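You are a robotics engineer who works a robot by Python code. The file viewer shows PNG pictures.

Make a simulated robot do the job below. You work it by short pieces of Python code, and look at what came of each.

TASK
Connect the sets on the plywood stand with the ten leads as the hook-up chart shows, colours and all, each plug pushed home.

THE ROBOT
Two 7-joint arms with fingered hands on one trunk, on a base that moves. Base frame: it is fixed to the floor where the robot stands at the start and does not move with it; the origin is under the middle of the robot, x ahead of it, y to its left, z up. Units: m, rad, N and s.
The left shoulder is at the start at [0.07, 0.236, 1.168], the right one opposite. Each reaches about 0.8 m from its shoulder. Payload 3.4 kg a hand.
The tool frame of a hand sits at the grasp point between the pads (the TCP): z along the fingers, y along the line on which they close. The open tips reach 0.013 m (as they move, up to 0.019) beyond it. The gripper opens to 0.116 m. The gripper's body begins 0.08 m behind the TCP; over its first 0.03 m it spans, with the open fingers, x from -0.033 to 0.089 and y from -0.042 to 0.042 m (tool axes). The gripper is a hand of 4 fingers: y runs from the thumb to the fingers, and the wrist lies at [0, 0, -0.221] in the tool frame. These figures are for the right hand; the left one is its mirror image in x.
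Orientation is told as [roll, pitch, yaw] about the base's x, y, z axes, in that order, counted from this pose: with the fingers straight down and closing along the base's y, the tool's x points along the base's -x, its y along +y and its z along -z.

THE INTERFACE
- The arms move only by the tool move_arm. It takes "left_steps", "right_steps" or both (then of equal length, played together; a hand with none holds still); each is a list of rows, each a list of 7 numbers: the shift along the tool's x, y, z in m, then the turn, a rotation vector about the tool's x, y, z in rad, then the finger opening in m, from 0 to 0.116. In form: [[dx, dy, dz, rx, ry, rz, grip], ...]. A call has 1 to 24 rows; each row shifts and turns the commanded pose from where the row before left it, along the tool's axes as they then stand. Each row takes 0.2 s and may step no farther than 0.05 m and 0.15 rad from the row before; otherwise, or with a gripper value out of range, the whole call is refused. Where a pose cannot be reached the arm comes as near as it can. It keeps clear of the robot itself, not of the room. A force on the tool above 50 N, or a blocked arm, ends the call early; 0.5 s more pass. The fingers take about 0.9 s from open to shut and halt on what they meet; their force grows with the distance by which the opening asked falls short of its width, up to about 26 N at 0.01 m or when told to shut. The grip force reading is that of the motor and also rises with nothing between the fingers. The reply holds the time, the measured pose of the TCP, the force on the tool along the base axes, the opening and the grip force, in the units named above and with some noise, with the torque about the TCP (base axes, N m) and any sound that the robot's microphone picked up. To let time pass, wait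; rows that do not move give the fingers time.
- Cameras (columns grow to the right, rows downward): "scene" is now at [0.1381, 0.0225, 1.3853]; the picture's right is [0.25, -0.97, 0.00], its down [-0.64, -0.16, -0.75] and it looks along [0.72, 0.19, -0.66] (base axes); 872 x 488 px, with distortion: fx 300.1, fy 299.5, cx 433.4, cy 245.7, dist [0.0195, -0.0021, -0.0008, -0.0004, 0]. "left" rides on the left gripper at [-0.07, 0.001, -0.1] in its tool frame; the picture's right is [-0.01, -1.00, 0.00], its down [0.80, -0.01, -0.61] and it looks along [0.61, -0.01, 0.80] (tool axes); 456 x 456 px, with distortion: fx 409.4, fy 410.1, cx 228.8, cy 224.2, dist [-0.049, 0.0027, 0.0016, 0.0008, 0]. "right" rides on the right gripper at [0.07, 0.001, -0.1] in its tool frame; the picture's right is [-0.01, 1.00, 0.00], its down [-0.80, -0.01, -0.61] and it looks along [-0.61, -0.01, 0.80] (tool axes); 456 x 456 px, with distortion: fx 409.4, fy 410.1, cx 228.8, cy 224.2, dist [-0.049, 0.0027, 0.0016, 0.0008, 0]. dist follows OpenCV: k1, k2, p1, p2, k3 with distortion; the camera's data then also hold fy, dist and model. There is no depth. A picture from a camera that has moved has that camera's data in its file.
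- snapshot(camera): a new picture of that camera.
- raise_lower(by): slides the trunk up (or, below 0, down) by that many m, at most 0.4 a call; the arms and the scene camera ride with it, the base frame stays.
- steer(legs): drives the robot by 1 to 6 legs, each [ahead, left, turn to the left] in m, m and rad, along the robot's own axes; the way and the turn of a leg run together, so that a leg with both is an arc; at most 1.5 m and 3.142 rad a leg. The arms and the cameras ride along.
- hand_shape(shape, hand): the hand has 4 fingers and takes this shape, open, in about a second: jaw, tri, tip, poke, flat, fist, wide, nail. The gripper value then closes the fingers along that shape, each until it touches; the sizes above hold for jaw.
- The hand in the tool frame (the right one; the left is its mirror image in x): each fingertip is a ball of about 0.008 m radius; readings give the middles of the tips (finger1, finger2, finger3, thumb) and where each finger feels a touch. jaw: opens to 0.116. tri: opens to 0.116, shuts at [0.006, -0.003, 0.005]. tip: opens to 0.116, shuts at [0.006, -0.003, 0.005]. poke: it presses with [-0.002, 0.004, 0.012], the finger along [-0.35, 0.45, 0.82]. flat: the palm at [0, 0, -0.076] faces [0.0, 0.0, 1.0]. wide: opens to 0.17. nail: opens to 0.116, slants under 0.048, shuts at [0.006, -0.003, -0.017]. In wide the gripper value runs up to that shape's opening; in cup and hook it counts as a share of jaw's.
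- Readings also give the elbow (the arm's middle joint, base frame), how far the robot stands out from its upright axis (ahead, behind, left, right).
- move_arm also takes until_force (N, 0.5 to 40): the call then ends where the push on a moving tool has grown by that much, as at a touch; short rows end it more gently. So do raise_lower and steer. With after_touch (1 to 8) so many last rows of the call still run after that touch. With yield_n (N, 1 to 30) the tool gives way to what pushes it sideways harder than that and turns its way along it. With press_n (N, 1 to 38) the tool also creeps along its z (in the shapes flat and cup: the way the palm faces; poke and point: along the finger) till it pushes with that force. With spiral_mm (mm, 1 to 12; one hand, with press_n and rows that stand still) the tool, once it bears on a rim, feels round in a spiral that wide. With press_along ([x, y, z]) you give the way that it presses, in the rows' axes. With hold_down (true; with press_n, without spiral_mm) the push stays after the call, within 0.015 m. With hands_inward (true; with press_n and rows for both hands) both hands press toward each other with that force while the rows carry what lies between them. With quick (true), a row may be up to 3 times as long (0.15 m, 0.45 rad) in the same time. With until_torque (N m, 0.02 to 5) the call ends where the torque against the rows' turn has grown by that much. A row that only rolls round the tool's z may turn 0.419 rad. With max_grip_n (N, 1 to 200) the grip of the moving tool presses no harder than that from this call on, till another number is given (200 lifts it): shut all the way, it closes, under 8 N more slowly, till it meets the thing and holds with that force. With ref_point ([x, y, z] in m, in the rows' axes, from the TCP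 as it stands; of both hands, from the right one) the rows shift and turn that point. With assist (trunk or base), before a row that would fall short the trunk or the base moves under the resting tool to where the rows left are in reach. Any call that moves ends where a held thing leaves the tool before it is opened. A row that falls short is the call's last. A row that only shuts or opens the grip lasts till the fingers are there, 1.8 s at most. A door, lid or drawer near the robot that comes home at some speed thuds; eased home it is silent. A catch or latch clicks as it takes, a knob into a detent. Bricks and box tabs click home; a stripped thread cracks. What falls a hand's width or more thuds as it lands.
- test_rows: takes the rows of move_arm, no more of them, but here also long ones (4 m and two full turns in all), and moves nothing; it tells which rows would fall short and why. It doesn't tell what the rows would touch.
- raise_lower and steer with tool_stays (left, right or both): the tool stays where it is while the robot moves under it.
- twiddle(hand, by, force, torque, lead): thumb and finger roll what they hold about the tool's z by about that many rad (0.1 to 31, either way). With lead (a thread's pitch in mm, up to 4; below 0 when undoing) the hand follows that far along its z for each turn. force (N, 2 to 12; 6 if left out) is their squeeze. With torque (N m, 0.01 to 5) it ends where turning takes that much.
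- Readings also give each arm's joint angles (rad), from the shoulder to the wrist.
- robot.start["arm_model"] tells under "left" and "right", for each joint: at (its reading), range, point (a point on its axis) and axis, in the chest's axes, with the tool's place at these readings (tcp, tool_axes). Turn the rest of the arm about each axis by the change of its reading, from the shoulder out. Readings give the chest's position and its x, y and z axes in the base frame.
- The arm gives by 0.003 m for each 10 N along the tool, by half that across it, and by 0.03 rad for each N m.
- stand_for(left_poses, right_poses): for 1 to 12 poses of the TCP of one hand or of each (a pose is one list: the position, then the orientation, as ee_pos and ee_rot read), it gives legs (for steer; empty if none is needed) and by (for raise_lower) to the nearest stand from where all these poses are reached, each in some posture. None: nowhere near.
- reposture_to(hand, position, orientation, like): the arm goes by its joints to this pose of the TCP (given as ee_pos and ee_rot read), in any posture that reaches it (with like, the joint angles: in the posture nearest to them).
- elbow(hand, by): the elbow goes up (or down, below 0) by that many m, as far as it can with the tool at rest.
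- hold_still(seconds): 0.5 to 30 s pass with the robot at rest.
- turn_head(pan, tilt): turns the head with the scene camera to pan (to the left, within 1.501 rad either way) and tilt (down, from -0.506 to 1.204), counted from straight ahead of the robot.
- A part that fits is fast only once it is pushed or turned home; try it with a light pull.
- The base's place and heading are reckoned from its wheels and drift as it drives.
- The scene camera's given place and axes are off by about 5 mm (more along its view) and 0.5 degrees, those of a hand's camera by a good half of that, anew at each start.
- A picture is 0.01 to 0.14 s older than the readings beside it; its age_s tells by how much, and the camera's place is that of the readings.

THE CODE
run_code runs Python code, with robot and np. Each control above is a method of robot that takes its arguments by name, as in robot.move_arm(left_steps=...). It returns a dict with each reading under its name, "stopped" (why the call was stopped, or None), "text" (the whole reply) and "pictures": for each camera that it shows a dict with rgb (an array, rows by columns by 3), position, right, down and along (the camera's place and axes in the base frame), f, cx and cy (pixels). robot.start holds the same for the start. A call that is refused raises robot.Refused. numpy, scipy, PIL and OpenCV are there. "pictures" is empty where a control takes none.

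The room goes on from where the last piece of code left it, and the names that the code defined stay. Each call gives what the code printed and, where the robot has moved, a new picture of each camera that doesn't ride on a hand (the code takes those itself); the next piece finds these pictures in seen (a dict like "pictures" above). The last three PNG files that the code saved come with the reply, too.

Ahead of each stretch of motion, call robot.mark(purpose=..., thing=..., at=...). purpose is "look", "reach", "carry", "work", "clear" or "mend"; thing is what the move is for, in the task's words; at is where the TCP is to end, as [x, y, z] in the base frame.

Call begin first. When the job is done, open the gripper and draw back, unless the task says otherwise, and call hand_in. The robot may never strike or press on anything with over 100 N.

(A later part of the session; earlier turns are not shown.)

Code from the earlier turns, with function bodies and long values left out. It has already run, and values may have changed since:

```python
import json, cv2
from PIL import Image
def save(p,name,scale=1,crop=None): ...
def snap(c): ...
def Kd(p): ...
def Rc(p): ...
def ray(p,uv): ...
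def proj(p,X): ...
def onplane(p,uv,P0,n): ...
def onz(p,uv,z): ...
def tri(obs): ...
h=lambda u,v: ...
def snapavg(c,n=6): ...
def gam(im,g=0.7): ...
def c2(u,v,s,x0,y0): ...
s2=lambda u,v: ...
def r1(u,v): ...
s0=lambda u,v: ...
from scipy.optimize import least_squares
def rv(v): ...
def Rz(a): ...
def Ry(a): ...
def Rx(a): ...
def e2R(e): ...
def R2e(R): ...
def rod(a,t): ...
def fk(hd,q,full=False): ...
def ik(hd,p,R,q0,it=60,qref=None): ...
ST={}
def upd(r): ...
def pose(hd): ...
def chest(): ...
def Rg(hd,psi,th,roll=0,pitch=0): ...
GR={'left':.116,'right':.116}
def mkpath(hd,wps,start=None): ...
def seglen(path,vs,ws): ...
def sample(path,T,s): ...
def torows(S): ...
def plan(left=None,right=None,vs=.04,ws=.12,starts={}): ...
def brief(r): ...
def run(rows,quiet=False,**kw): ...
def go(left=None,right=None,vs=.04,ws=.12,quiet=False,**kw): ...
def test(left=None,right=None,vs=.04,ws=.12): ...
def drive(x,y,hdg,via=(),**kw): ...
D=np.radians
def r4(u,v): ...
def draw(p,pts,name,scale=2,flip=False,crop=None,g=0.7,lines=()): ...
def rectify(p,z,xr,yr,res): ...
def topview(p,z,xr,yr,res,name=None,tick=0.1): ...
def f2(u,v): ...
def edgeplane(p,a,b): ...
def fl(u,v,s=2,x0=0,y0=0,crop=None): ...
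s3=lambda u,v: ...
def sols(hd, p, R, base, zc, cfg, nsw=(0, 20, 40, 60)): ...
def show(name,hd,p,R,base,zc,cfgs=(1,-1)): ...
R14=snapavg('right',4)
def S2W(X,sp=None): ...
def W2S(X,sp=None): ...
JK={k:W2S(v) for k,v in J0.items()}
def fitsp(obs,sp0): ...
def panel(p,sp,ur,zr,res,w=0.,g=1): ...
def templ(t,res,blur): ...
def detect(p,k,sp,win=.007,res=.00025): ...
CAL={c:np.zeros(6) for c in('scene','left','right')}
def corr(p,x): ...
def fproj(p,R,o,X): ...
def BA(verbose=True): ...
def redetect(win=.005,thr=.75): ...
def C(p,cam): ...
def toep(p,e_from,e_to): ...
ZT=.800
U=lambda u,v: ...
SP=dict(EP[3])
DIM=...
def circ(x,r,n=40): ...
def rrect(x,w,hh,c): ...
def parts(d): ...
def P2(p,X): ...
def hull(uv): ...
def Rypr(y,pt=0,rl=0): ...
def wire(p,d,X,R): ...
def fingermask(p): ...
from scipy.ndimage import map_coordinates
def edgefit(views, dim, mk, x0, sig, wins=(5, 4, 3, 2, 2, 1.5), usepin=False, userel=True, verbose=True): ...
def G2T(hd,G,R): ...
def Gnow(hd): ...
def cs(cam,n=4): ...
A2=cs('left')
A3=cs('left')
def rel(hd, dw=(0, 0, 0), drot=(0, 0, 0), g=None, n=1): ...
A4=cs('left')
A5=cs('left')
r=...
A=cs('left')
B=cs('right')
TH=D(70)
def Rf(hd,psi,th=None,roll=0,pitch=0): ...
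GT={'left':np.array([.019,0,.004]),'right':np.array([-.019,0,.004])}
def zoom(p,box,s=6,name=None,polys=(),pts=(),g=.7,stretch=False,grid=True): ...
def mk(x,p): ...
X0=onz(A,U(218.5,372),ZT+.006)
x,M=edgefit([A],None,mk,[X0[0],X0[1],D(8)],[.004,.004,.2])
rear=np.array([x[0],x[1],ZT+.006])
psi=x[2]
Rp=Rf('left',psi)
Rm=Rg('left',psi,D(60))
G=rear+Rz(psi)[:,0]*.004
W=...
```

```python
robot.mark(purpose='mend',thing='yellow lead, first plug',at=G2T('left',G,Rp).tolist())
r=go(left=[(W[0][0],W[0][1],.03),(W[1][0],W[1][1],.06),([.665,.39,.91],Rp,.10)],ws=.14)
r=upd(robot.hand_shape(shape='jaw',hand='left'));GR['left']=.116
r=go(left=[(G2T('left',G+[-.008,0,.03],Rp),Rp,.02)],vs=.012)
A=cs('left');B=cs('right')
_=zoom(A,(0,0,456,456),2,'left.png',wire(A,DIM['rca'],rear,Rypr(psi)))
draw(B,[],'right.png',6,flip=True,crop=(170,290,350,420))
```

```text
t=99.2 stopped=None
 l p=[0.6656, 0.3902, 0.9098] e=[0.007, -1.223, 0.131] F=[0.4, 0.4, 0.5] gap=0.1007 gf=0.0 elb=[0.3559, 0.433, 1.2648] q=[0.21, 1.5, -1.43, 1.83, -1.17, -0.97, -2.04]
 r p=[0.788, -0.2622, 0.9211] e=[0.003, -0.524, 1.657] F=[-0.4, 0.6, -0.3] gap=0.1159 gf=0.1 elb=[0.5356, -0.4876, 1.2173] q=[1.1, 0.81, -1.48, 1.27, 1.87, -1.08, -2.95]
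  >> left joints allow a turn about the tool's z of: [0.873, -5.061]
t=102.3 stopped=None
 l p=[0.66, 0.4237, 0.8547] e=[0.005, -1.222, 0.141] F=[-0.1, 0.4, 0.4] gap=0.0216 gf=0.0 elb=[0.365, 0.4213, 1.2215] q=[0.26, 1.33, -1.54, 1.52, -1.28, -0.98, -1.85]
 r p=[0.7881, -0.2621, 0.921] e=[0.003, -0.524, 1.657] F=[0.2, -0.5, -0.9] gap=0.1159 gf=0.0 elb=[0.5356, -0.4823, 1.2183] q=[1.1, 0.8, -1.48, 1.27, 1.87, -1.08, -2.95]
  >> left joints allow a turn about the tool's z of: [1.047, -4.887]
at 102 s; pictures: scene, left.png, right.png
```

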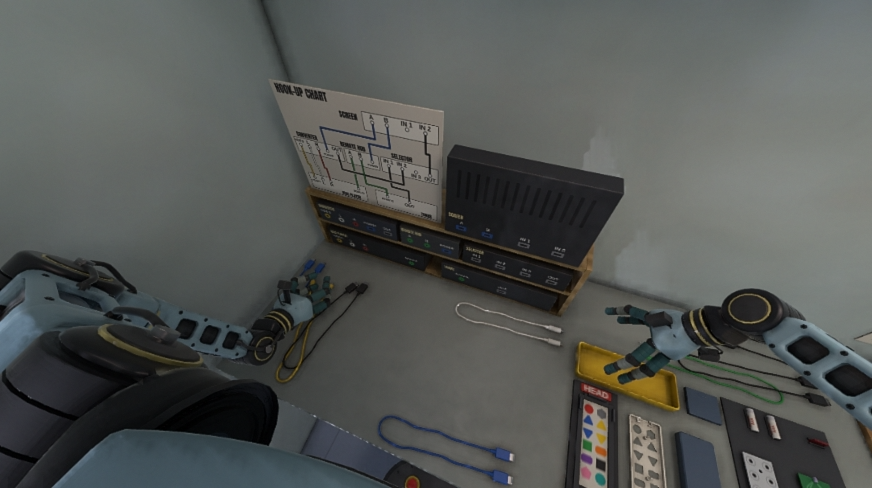

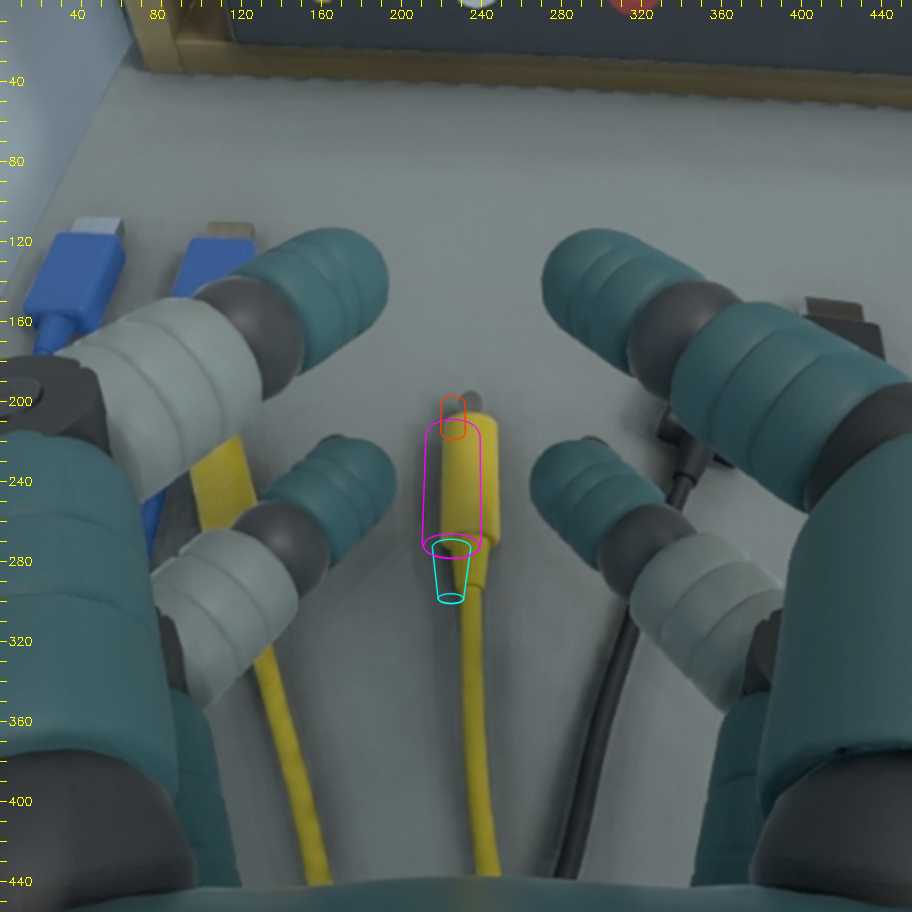

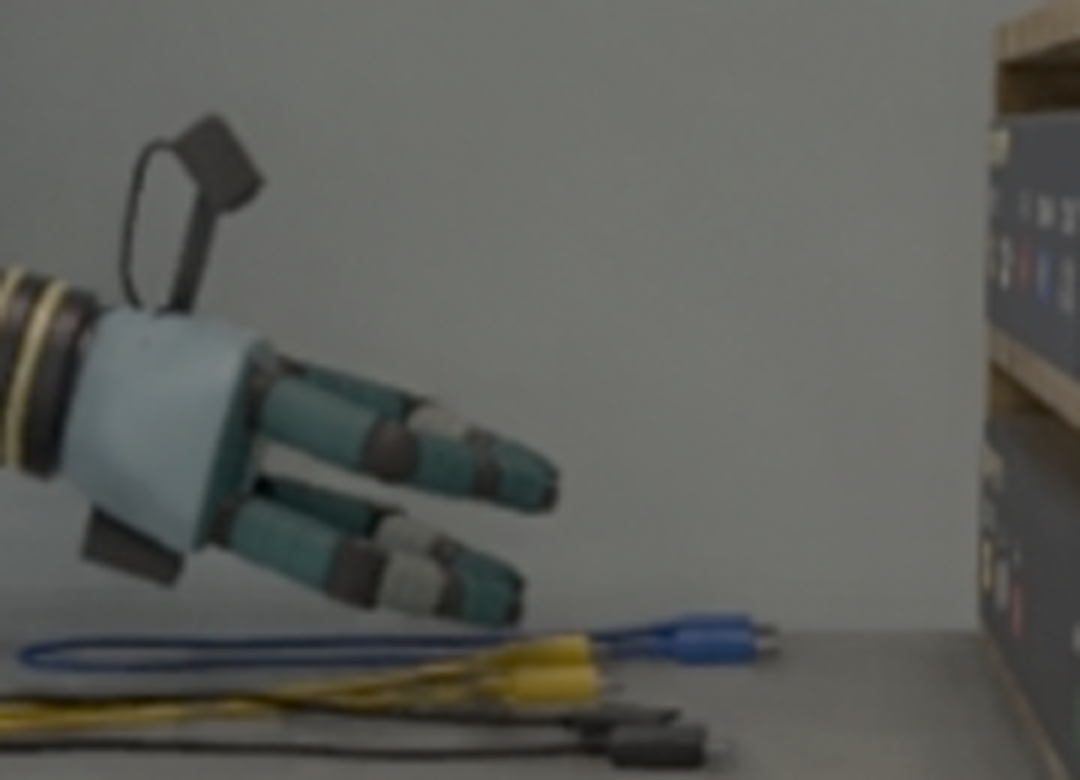

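```python
def ballfit(p,t,win=8):
    o,R=p['tcp'];im=cv2.GaussianBlur(p['rgb'].astype(np.float32),(0,0),.7);X=o+R@t
    def ring(X,r,a):
        v=X-p['position'];d=np.linalg.norm(v);v=v/d;e1=-np.sign(t[1])*R[:,1];e1=e1-v*(e1@v);e1/=np.linalg.norm(e1);e2=np.cross(v,e1)
        if e2@R[:,2]<0:e2=-e2
        return P2(p,X-v*r*r/d+r*np.sqrt(1-(r/d)**2)*(np.cos(a)[:,None]*e1+np.sin(a)[:,None]*e2))
    a=np.linspace(D(-30),D(75),25);Rm=Rc(p);x=np.zeros(2)
    for w in(win,4,2.5):
        c=X+Rm[:,:2]@x;q=ring(c,.008,a);n=q-P2(p,c);n/=np.linalg.norm(n,axis=1)[:,None];ts=np.arange(-w,w+.01,.25);E=[]
        for qi,ni in zip(q,n):
            pp=qi+ts[:,None]*ni;pr=np.stack([map_coordinates(im[...,ch],[pp[:,1],pp[:,0]],order=1) for ch in range(3)],1)
            g=np.linalg.norm(pr[4:]-pr[:-4],axis=1);E.append(qi+ts[2:-2][g.argmax()]*ni)
        s=least_squares(lambda x:((ring(X+Rm[:,:2]@x,.008,a)-E)*n).sum(1),x,x_scale=1e-3,loss='cauchy',f_scale=.7);x=s.x
    return P2(p,X+Rm[:,:2]@x)[0],x,np.median(abs(s.fun))
for nm,p,g in(('A',A,.0216),('A2',A2,.0148)):
    for sx in(-1,1):
        res=[ballfit(p,np.array([sx*.019,sy*(g/2+.008),.0045])) for sy in(-1,1)]
        print(nm,sx,[(np.round(q[0],1).tolist(),np.round(q[1]*1e3,2).tolist(),round(q[2],2)) for q in res],'mean',(res[0][1]+res[1][1])*500)
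X0=onz(A,(235,268),ZT+.006);x,M=edgefit([A],None,mk,[X0[0],X0[1],D(8)],[.004,.004,.2]);print(x,np.degrees(x[2]))
_=zoom(A,(180,180,290,310),7,'left.png',wire(A,*mk(x,A)),[(m[6],(255,0,0)) for m in M[::3]])
print(onz(A,(68,35),ZT),onz(A,(3,143),ZT),W2S(onz(A,(200,38),ZT)),W2S(onz(A,(440,52),ZT)))
```

```text
A -1 [([283.9, 154.7], [0.19, 3.22], np.float64(0.57)), ([148.1, 142.3], [-1.14, -0.13], np.float64(1.32))] mean [-0.476   1.5432]
A 1 [([272.1, 255.6], [-0.52, 3.66], np.float64(0.84)), ([164.7, 237.1], [0.35, -2.43], np.float64(0.73))] mean [-0.0856  0.6129]
A2 -1 [([289.3, 142.2], [1.17, 0.27], np.float64(0.26)), ([177.7, 141.9], [0.75, 0.42], np.float64(0.24))] mean [0.9598 0.3463]
A2 1 [([276.7, 243.9], [0.63, -0.34], np.float64(0.45)), ([186.8, 243.2], [1.25, -0.35], np.float64(0.39))] mean [ 0.9426 -0.343 ]
edges 106 median |r| 0.29 outl 0.10 sd [0.0797 0.0441 2.7578]
[0.6637 0.4183 0.1367] 7.8349052570348015
[0.8196 0.5518 0.8   ] [0.7212 0.5504 0.8   ] [0.0083 0.2177 0.8   ] [0.007  0.0625 0.8   ]
at 102 s; pictures: left.png
```

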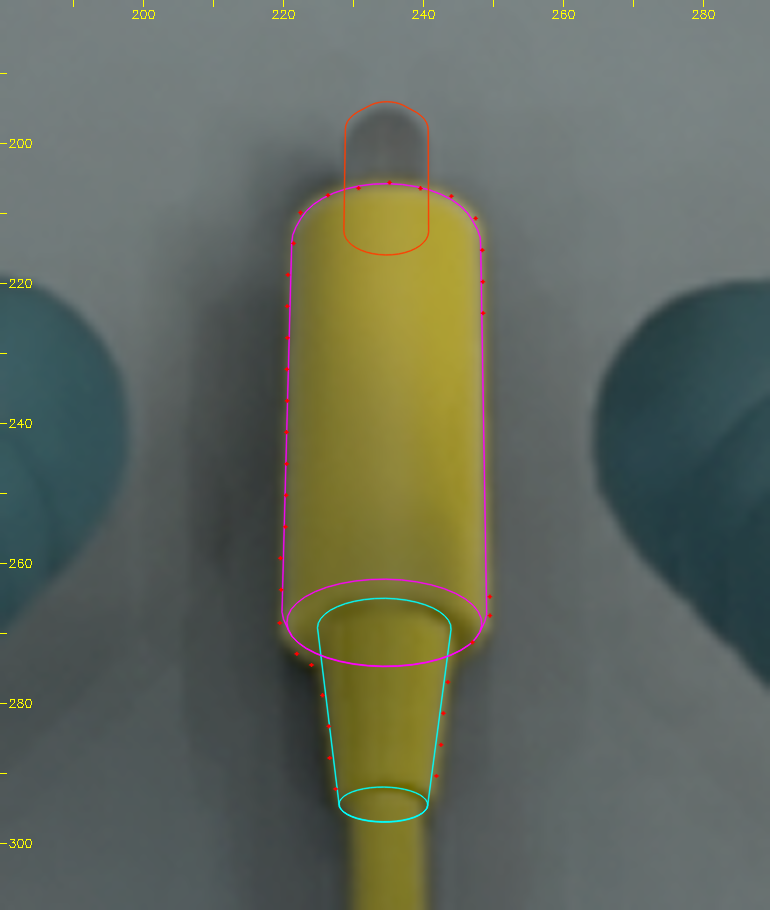

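```python
print(A['tips'],B['tips'])
def ballmids(p,win=8):
    t=np.array(p['tips']);out=[]
    for sx in(-1,1):
        tt=t[np.sign(t[:,0])==sx];y=np.abs(tt[:,1]).mean()
        res=[ballfit(p,np.array([sx*.019,sy*y,.0045]),win) for sy in(-1,1)]
        print(sx,[(np.round(q[0],1).tolist(),np.round(q[1]*1e3,2).tolist(),round(float(q[2]),2)) for q in res])
        out.append((sx,y,res[0][0],res[1][0],max(res[0][2],res[1][2])))
    return out
mA=ballmids(A,10);mA2=ballmids(A2)
```

```text
[[-0.0189, 0.0165, 0.0038], [0.0188, 0.0167, 0.0042], [0.0189, -0.0171, 0.0038], [-0.0192, -0.0179, 0.0039]] [[0.019, 0.0653, 0.0052], [-0.0196, 0.0662, 0.005], [-0.0194, -0.0656, 0.0053], [0.0195, -0.0663, 0.0048]]
-1 [([278.2, 142.4], [0.15, -0.29], 0.9), ([166.3, 141.4], [2.5, -0.38], 0.2)]
1 [([271.0, 241.0], [1.03, -1.32], 0.77), ([174.5, 241.2], [1.79, -1.04], 0.22)]
-1 [([289.2, 142.1], [0.91, 0.24], 0.24), ([177.7, 141.8], [1.0, 0.42], 0.24)]
1 [([276.7, 243.9], [0.85, -0.34], 0.45), ([186.7, 243.4], [1.04, -0.31], 0.41)]
at 102 s; pictures: none, as the robot has not moved
```

```python
for nm,p in(('A2',A2),('A3',A3),('A4',A4),('A5',A5),('A',A)):
    o,R=p['tcp'];q=p['raw'];print(nm,R.T@(q['position']-o)*1e3,R.T@q['along'],R.T@q['right'])
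r=robot.snapshot(camera='left');print(r['text'],r['taken'],r['pictures']['left']['position'],r['pictures']['left']['age_s'])
ps=np.array([np.r_[(q:=snap('left'))['position'],q['along']] for _ in range(8)]);print(ps.mean(0),ps.std(0)*1e3,A['raw']['position'])
print(pose('left')[0],ST['left_ee_rot'])
```

```text
A2 [-69.0452   1.5225 -99.1287] [ 0.6066 -0.0072  0.7951] [-0.0106 -0.9999 -0.0011]
A3 [ -69.1595    3.0479 -100.209 ] [ 0.6067 -0.0029  0.7949] [-0.0092 -0.9999  0.0035]
A4 [ -69.2249    3.1542 -100.3007] [ 0.607  -0.0033  0.7947] [-0.0093 -0.9999  0.0031]
A5 [-69.3227   2.1748 -98.9202] [ 0.6074 -0.0044  0.7944] [-0.0095 -1.      0.0018]
A [ -70.7933   -2.061  -101.1611] [ 0.6066 -0.0068  0.795 ] [-0.0095 -1.     -0.0013]
taken  [0.5902 0.4112 0.9558] 0.084
[ 0.5902  0.4112  0.9558  0.5349  0.0731 -0.8418] [0. 0. 0. 0. 0. 0.] [0.5902 0.4112 0.9558]
[0.66   0.4237 0.8547] [0.005, -1.222, 0.141]
at 102 s; pictures: none, as the robot has not moved
```

```python
r=upd(robot.hold_still(seconds=0.5));brief(r);print(r['left_fingertips'],r['chest position'],r['chest axes'],r['robot x, y, heading'])
q=snap('left');o,R=pose('left');print(q['position'],R.T@(q['position']-o)*1e3)
c,Cc=chest();p,Rk=fk('left',r['left_joint angles']);print(c+Cc@p)
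```

```text
t=102.8 stopped=None
 l p=[0.6598, 0.4238, 0.8548] e=[0.005, -1.222, 0.139] F=[-0.9, 0.0, -0.4] gap=0.0197 gf=0.1 elb=[0.365, 0.4213, 1.2215] q=[0.26, 1.33, -1.54, 1.52, -1.28, -0.98, -1.85]
 r p=[0.788, -0.2621, 0.9211] e=[0.003, -0.524, 1.657] F=[0.4, 0.3, -0.2] gap=0.1159 gf=0.0 elb=[0.5354, -0.4841, 1.2186] q=[1.1, 0.8, -1.48, 1.27, 1.87, -1.08, -2.95]
  >> left_mean force: [0.06, 0.04, 0.41] | right_mean force: [0.21, 0.04, 0.12]
[[-0.0185, 0.0181, 0.0051], [0.0193, 0.0179, 0.0052], [0.0191, -0.0181, 0.0048], [-0.0188, -0.0188, 0.005]] [0.2756, -0.0725, 1.3108] [[1.0, 0.0053, -0.0021], [-0.0053, 1.0, -0.0006], [0.0021, 0.0006, 1.0]] [0.2695, -0.0717, 0.006]
[0.5901 0.4112 0.9559] [ -70.8242   -2.316  -101.0773]
[0.6576 0.4232 0.8566]
at 103 s; pictures: scene
```

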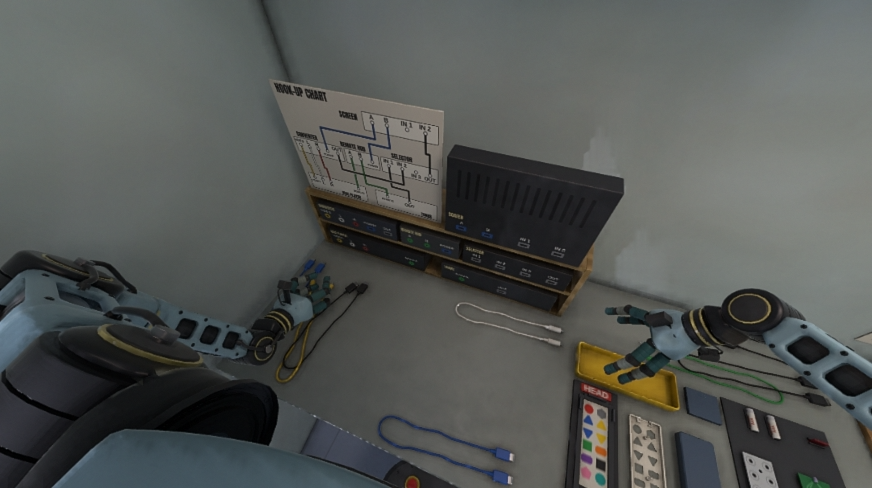

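```python
def orth(r_,a_):
    a_=np.array(a_,float);a_/=np.linalg.norm(a_);r_=np.array(r_,float);r_-=a_*(r_@a_);r_/=np.linalg.norm(r_);return np.c_[r_,np.cross(a_,r_),a_]
for nm,p in(('R14',R14),('B',B['raw'])):
    o,R=pose('right');print(nm,R.T@(p['position']-o)*1e3,R.T@p['along'],R.T@p['right'])
MT={'left':[np.array([-.07,.001,-.1]),orth([-.0097,-1,0],[.6068,-.006,.7948])],'right':[np.array([.07,.001,-.1]),orth([-.0097,1,0],[-.6068,-.006,.7948])]}
def tcpc(p):
    t,Rm=MT[p['cam']];R=Rc(p['raw'])@Rm.T;return p['raw']['position']-R@t,R
def cs(cam,n=4):
    p=snapavg(cam,n);q=corr(p,CAL[cam]);q['raw']=p;q['cam']=cam
    if cam!='scene':
        q['tcp']=tcpc(q);q['tips']=ST[cam+'_fingertips']
    return q
An=cs('left',6);A2['tcp']=tcpc(A2)
mA=ballmids(An);mA2=ballmids(A2)
```

```text
R14 [  69.0693   -0.2253 -100.4356] [-0.6079 -0.0063  0.794 ] [-0.0096  1.      0.0006]
B [  69.6156   -0.3813 -100.5207] [-0.6069 -0.006   0.7948] [-0.01    0.9999  0.    ]
-1 [([297.9, 141.9], [1.13, -0.27], 0.2), ([169.2, 141.6], [1.61, -0.07], 0.23)]
1 [([285.9, 242.3], [1.66, -1.01], 0.19), ([177.3, 241.2], [0.85, -1.14], 0.22)]
-1 [([288.9, 142.0], [1.39, -0.22], 0.27), ([178.1, 141.7], [1.32, -0.05], 0.22)]
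1 [([276.4, 243.9], [1.23, -0.45], 0.51), ([187.1, 243.3], [1.37, -0.44], 0.32)]
at 103 s; pictures: none, as the robot has not moved
```

```python
MT['left'][0]=MT['left'][0]-MT['left'][1]@np.array([.0013,-.0004,0])
def pose(hd):
    p=snap(hd);return tcpc({'cam':hd,'raw':p})
def tablefit(p,kind,uv,psi,dims=None,name=None,s=6,roll=False,**kw):
    d=dims or DIM[kind];hh=d.get('R',d.get('H'));X0=onz(p,uv,ZT+hh)
    mk=lambda x,p:(d,np.array([x[0],x[1],ZT+hh]),Rypr(x[2]))
    x,M=edgefit([p],None,mk,[X0[0],X0[1],psi],[.004,.004,.3],**kw);_,X,R=mk(x,p);c=P2(p,X+R[:,0]*.012)[0]
    print(kind,'rear',X,'psi %.1f'%np.degrees(x[2]))
    if name: zoom(p,(c[0]-75,c[1]-70,c[0]+75,c[1]+70),s,name,wire(p,d,X,R),[(m[6],(255,0,0)) for m in M[::3]])
    return X,x[2]
An=cs('left',4)
rear,psi=tablefit(An,'rca',(235,269),D(8))
Rp=Rf('left',psi);G=rear+Rz(psi)[:,0]*.004;G[2]=ZT+.008
robot.mark(purpose='reach',thing='yellow lead, first plug',at=G2T('left',G,Rp).tolist())
r=go(left=[(G2T('left',G+[0,0,.010],Rp),Rp,.02),(G2T('left',G+[0,0,-.002],Rp),Rp,.02)],vs=.005,until_force=3)
print(Gnow('left'),G,r['left_wrist_torque'])
A3=cs('left');_=zoom(A3,(90,110,380,340),3,'left.png',wire(A3,DIM['rca'],rear,Rypr(psi)),[(P2(A3,Gnow('left'))[0],(0,255,0))])
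```

```text
edges 130 median |r| 0.31 outl 0.07 sd [0.0814 0.0439 2.7627]
rca rear [0.6636 0.4183 0.806 ] psi 8.0
t=105.1 stopped=stopped in row 8 (left hand): the force on the tool changed by as much as was asked; the commanded pose now lies on the row's line, as far along as the tool got
 l p=[0.6693, 0.4233, 0.826] e=[0.003, -1.222, 0.141] F=[1.1, 0.3, 1.5] gap=0.0198 gf=0.0 elb=[0.3727, 0.4099, 1.1941] q=[0.26, 1.22, -1.53, 1.37, -1.31, -0.96, -1.81]
 r p=[0.788, -0.2619, 0.921] e=[0.004, -0.524, 1.657] F=[0.1, -0.6, -1.1] gap=0.1159 gf=0.1 elb=[0.5349, -0.4866, 1.217] q=[1.1, 0.8, -1.48, 1.27, 1.87, -1.08, -2.95]
  >> left_touch: [-, -, [0.0243, -0.019, 0.0117], -] | left joints allow a turn about the tool's z of: [1.222, -4.712] | stopped in row 8 (left hand): the force on the tool changed by as much as was asked; the commanded pose now lies on the row's line, as far along as the tool got
[0.6691 0.42   0.8083] [0.6676 0.4188 0.808 ] [-0.03, -0.04, 0.02]
at 105 s; pictures: scene, left.png
```

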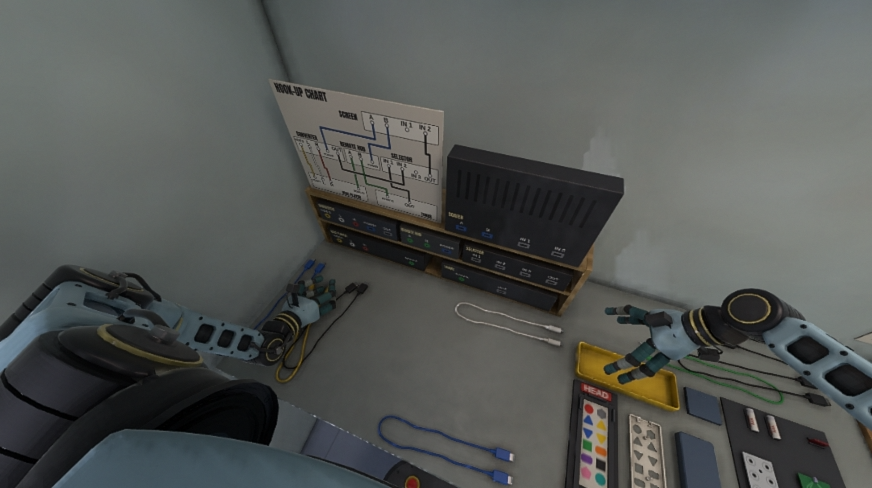

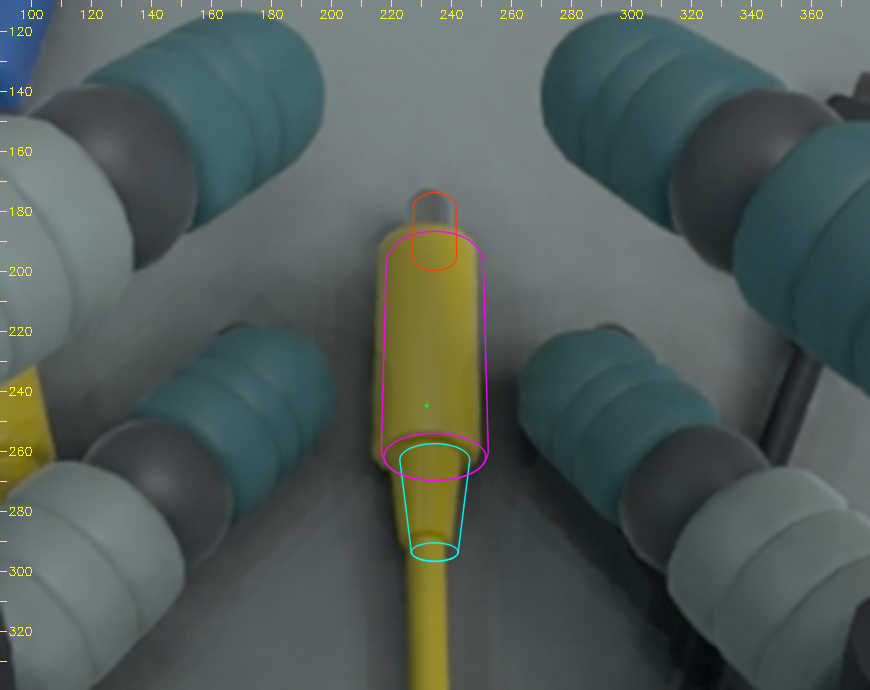

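```python
r=run({'left':rel('left',g=0.0)})
print(r['left_fingertips'])
A4=cs('left')
robot.mark(purpose='carry',thing='yellow lead, first plug to disc player VIDEO',at=S2W(JK['dpV']+[-.04,0,.017]).tolist())
r=run({'left':rel('left',[0,0,.008])+rel('left',[.012,0.002,.02],n=2)})
print(r['left_fingertips'])
A5=cs('left');B=cs('right')
Image.fromarray(np.hstack([zoom(A4,(140,130,320,330),4),zoom(A5,(140,130,320,330),4)])).save('left.png')
draw(B,[],'right.png',6,flip=True,crop=(170,290,350,420))
```

```text
t=106.6 stopped=None
 l p=[0.6699, 0.423, 0.8283] e=[0.007, -1.224, 0.139] F=[0.8, 0.1, 1.4] gap=0.0025 gf=25.4 elb=[0.3727, 0.4099, 1.1941] q=[0.26, 1.22, -1.53, 1.37, -1.31, -0.96, -1.81]
 r p=[0.7879, -0.2625, 0.9211] e=[0.003, -0.524, 1.657] F=[-0.1, -0.8, -0.5] gap=0.1159 gf=0.0 elb=[0.5339, -0.4858, 1.2173] q=[1.1, 0.8, -1.48, 1.27, 1.87, -1.08, -2.95]
  >> left_mean force: [-0.05, 0.23, 0.44] | left_touch: [-, [0.0199, 0.0078, 0.0052], [0.0202, -0.0049, 0.0037], -] | right_mean force: [0.07, 0.14, 0.07] | left joints allow a turn about the tool's z of: [1.222, -4.712]
[[-0.0187, 0.007, 0.0027], [0.0195, 0.0106, 0.0037], [0.0189, -0.0086, 0.0039], [-0.019, -0.0038, 0.0029]]
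t=107.8 stopped=None
 l p=[0.682, 0.424, 0.8557] e=[-0.014, -1.22, 0.154] F=[0.6, 0.8, -0.1] gap=0.0028 gf=26.1 elb=[0.3695, 0.4166, 1.2215] q=[0.28, 1.31, -1.51, 1.49, -1.28, -0.92, -1.85]
 r p=[0.788, -0.262, 0.9211] e=[0.003, -0.524, 1.657] F=[0.5, -0.1, 0.1] gap=0.1159 gf=0.1 elb=[0.5339, -0.4858, 1.2173] q=[1.1, 0.8, -1.48, 1.27, 1.87, -1.08, -2.95]
  >> left_touch: [-, [0.0194, 0.007, 0.0051], [0.0206, -0.0049, 0.0048], -] | left joints allow a turn about the tool's z of: [1.047, -4.887]
[[-0.0187, 0.007, 0.0027], [0.0195, 0.0106, 0.0037], [0.0189, -0.0086, 0.0039], [-0.0187, -0.0045, 0.0023]]
at 108 s; pictures: scene, left.png, right.png
```

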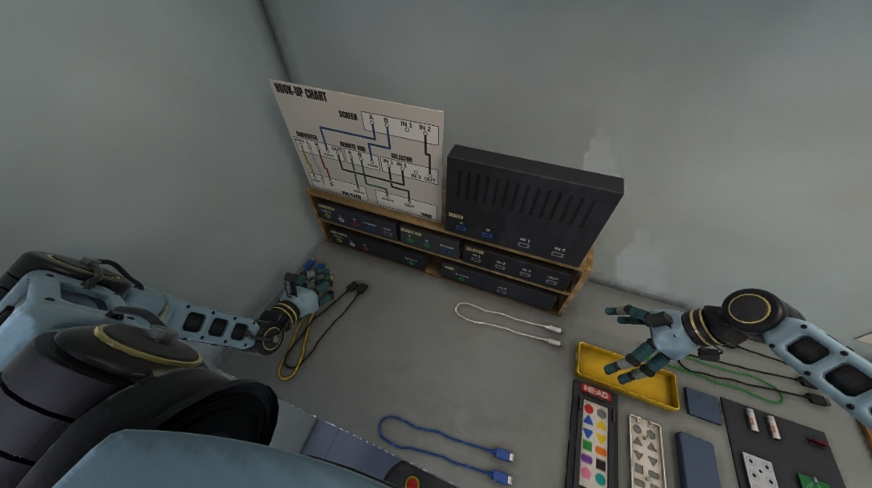

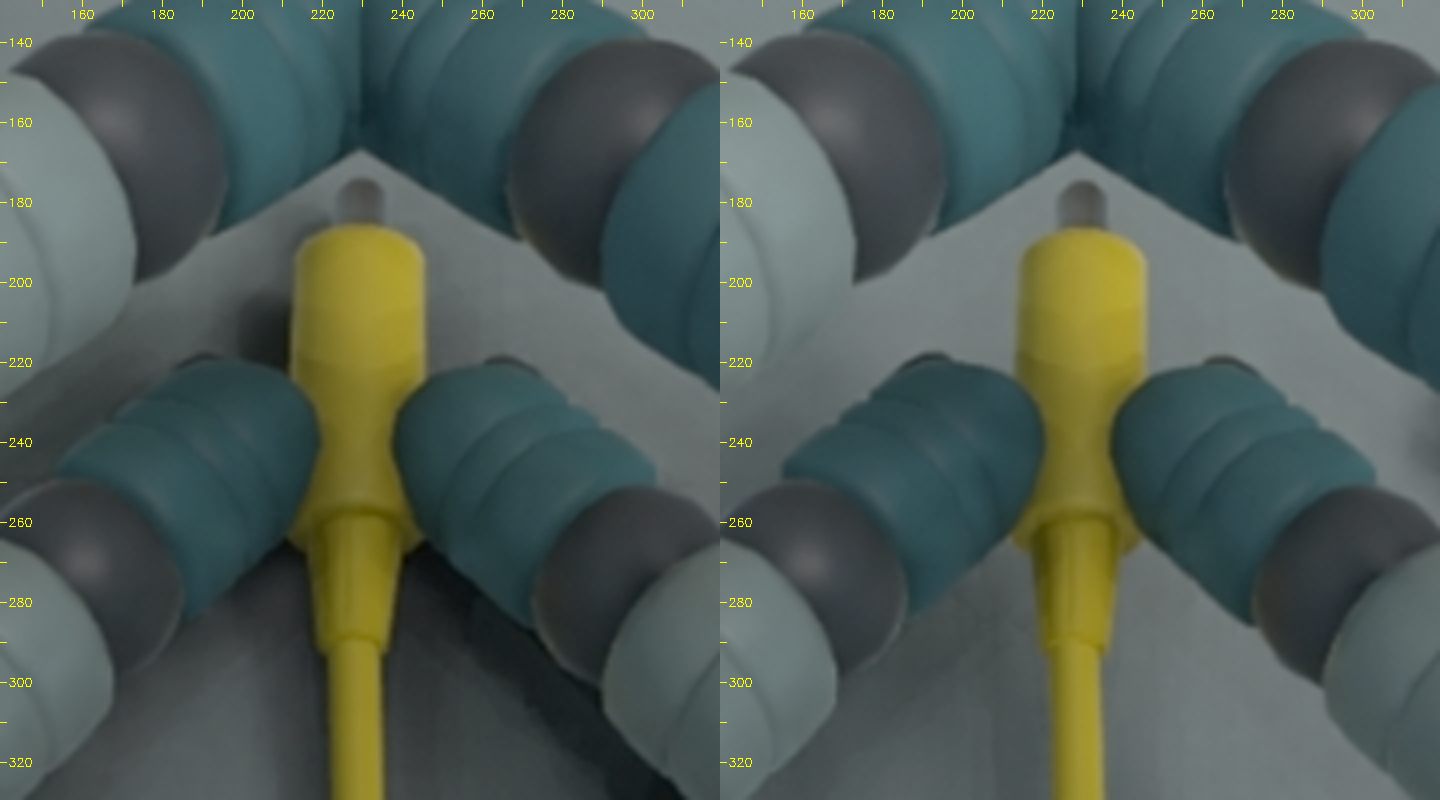

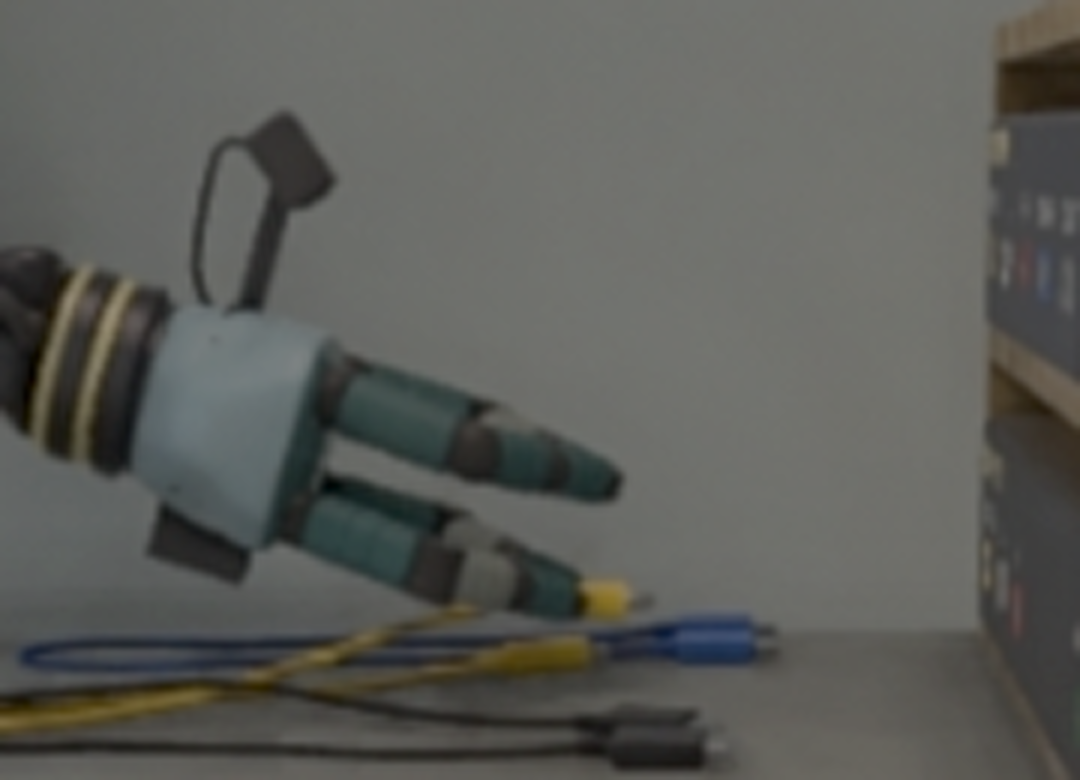

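```python
def mk(x,p): return dict(DIM['rca'],L=x[3],R=x[4],r0=x[5],r1=x[6]),np.array([x[0],x[1],ZT+.006]),Rypr(x[2])
for p in(An,A3):
    x,M=edgefit([p],None,mk,[.664,.4188,D(8),.028,.006,.0039,.0025],[.004,.004,.2,.002,.001,.001,.001]);print(x*1e3)
DIM['rca'].update(L=.0283,R=.00605,r0=.004,r1=.0027)
def Rplug0(hd,th=None): return Rf(hd,0,th).T   # plug axes in the tool frame at the pick
HP={}
def handfit(p,kind,name=None,x0=None,s=5,sig=(.003,.002,.0012,.15,.08,.06),box=(150,140,310,320),**kw):
    hd=p['cam'];d=DIM[kind];Q=Rplug0(hd);hh=d.get('R',d.get('H'))
    def mk(x,p):
        o,R=p['tcp'];return d,o+R@(GT[hd]+Q@x[:3]),R@Q@Rypr(x[3],x[4],x[5])
    x0=[-.0045,0,hh-.0078,0,0,0] if x0 is None else x0;sig=list(sig)
    if 'R' in d: sig[5]=1e-5
    x,M=edgefit([p],None,mk,x0,sig,**kw)
    HP[hd]=dict(kind=kind,x=x,t=GT[hd]+Q@x[:3],R=Q@Rypr(x[3],x[4],x[5]))
    print(hd,kind,'in hand mm',np.round(x[:3]*1e3,2),'yaw,pitch,roll',np.round(np.degrees(x[3:]),1))
    im=zoom(p,box,s,name,wire(p,*mk(x,p)),[(m[6],(255,0,0)) for m in M[::3]])
    return im
def plugworld(hd,tcp=None):
    o,R=tcp or pose(hd);H=HP[hd];d=DIM[H['kind']];Rw=R@H['R'];X=o+R@H['t']
    return X,Rw,X+Rw[:,0]*(d['L']+d['Lp'])
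def tcp_for(hd,jk,gap,roll=0,off=(0,0),pitch=0,yaw=0):
    # TCP pose with the pin's tip `gap` before the socket's mouth
    H=HP[hd];d=DIM[H['kind']];Rw=Rz(SP['yaw']+yaw)@Ry(pitch)@Rx(roll);R=Rw@H['R'].T
    tip=S2W(JK[jk]+[-gap,off[0],off[1]]);return tip-Rw[:,0]*(d['L']+d['Lp'])-R@H['t'],R
a=handfit(A4,'rca');b=handfit(A5,'rca');Image.fromarray(np.hstack([a,b])).save('left.png')
pT,RT=tcp_for('left','dpV',.04,D(8));print(pT,R2e(RT))
r=go(left=[(pT+[-.02,-.012,.008],RT,0),(pT,RT,0)],vs=.02)
A6=cs('left',6);B=cs('right')
handfit(A6,'rca','left2.png',box=(0,0,456,456),s=2.5)
print(detect(A6,'dpV',SP),detect(A6,'dpL',SP),detect(A6,'dpR',SP))
```

```text
edges 132 median |r| 0.19 outl 0.02 sd [0.145  0.0352 2.0169 0.1742 0.0273 0.1313 0.1049]
[662.9971 418.1624 140.4088  28.7346   6.0895   4.0797   2.582 ]
edges 159 median |r| 0.18 outl 0.04 sd [0.0963 0.0246 1.4838 0.1249 0.021  0.0922 0.0714]
[663.7375 419.2592 138.2423  28.7938   6.0733   4.0418   2.696 ]
edges 95 median |r| 0.18 outl 0.01 sd [ 0.4444  0.028   1.2197  1.6482 37.6446  0.01  ]
left rca in hand mm [-5.26  1.16 -4.1 ] yaw,pitch,roll [-0.6 -4.1 -0. ]
edges 86 median |r| 0.26 outl 0.01 sd [ 0.52    0.0313  1.5131  1.8033 43.0908  0.01  ]
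left rca in hand mm [-2.55  1.02 -6.44] yaw,pitch,roll [-0.9  1.3 -0. ]
[0.7459 0.4776 0.8612] [ 0.4147 -1.2192 -0.2932]
t=109.7 stopped=None
 l p=[0.7458, 0.4802, 0.8605] e=[0.405, -1.218, -0.28] F=[0.6, -0.5, -0.3] gap=0.0027 gf=26.5 elb=[0.3911, 0.4096, 1.1971] q=[0.4, 1.2, -1.46, 1.16, -1.45, -0.74, -1.76]
 r p=[0.7879, -0.2621, 0.9212] e=[0.003, -0.524, 1.657] F=[0.1, -0.1, -0.4] gap=0.1159 gf=0.0 elb=[0.5339, -0.4858, 1.2173] q=[1.1, 0.81, -1.48, 1.28, 1.87, -1.08, -2.95]
  >> left_touch: [-, [0.0195, 0.0058, 0.0037], [0.0201, -0.0046, 0.0029], -] | left joints allow a turn about the tool's z of: [1.222, -4.712]
edges 89 median |r| 0.14 outl 0.07 sd [ 0.4638  0.0295  1.3577  1.6673 40.2823  0.01  ]
left rca in hand mm [-2.75  0.85 -6.66] yaw,pitch,roll [-1.   0.7  0. ]
(array([237.7607, 107.8236]), 0.8450944423675537, (np.float64(-0.002816134110093117), np.float64(0.001433482587337494))) (array([340.352 ,  99.5748]), 0.9870282411575317, (np.float64(-0.003034498080611229), np.float64(0.0011594419181346894))) None
at 110 s; pictures: scene, left.png, left2.png
```

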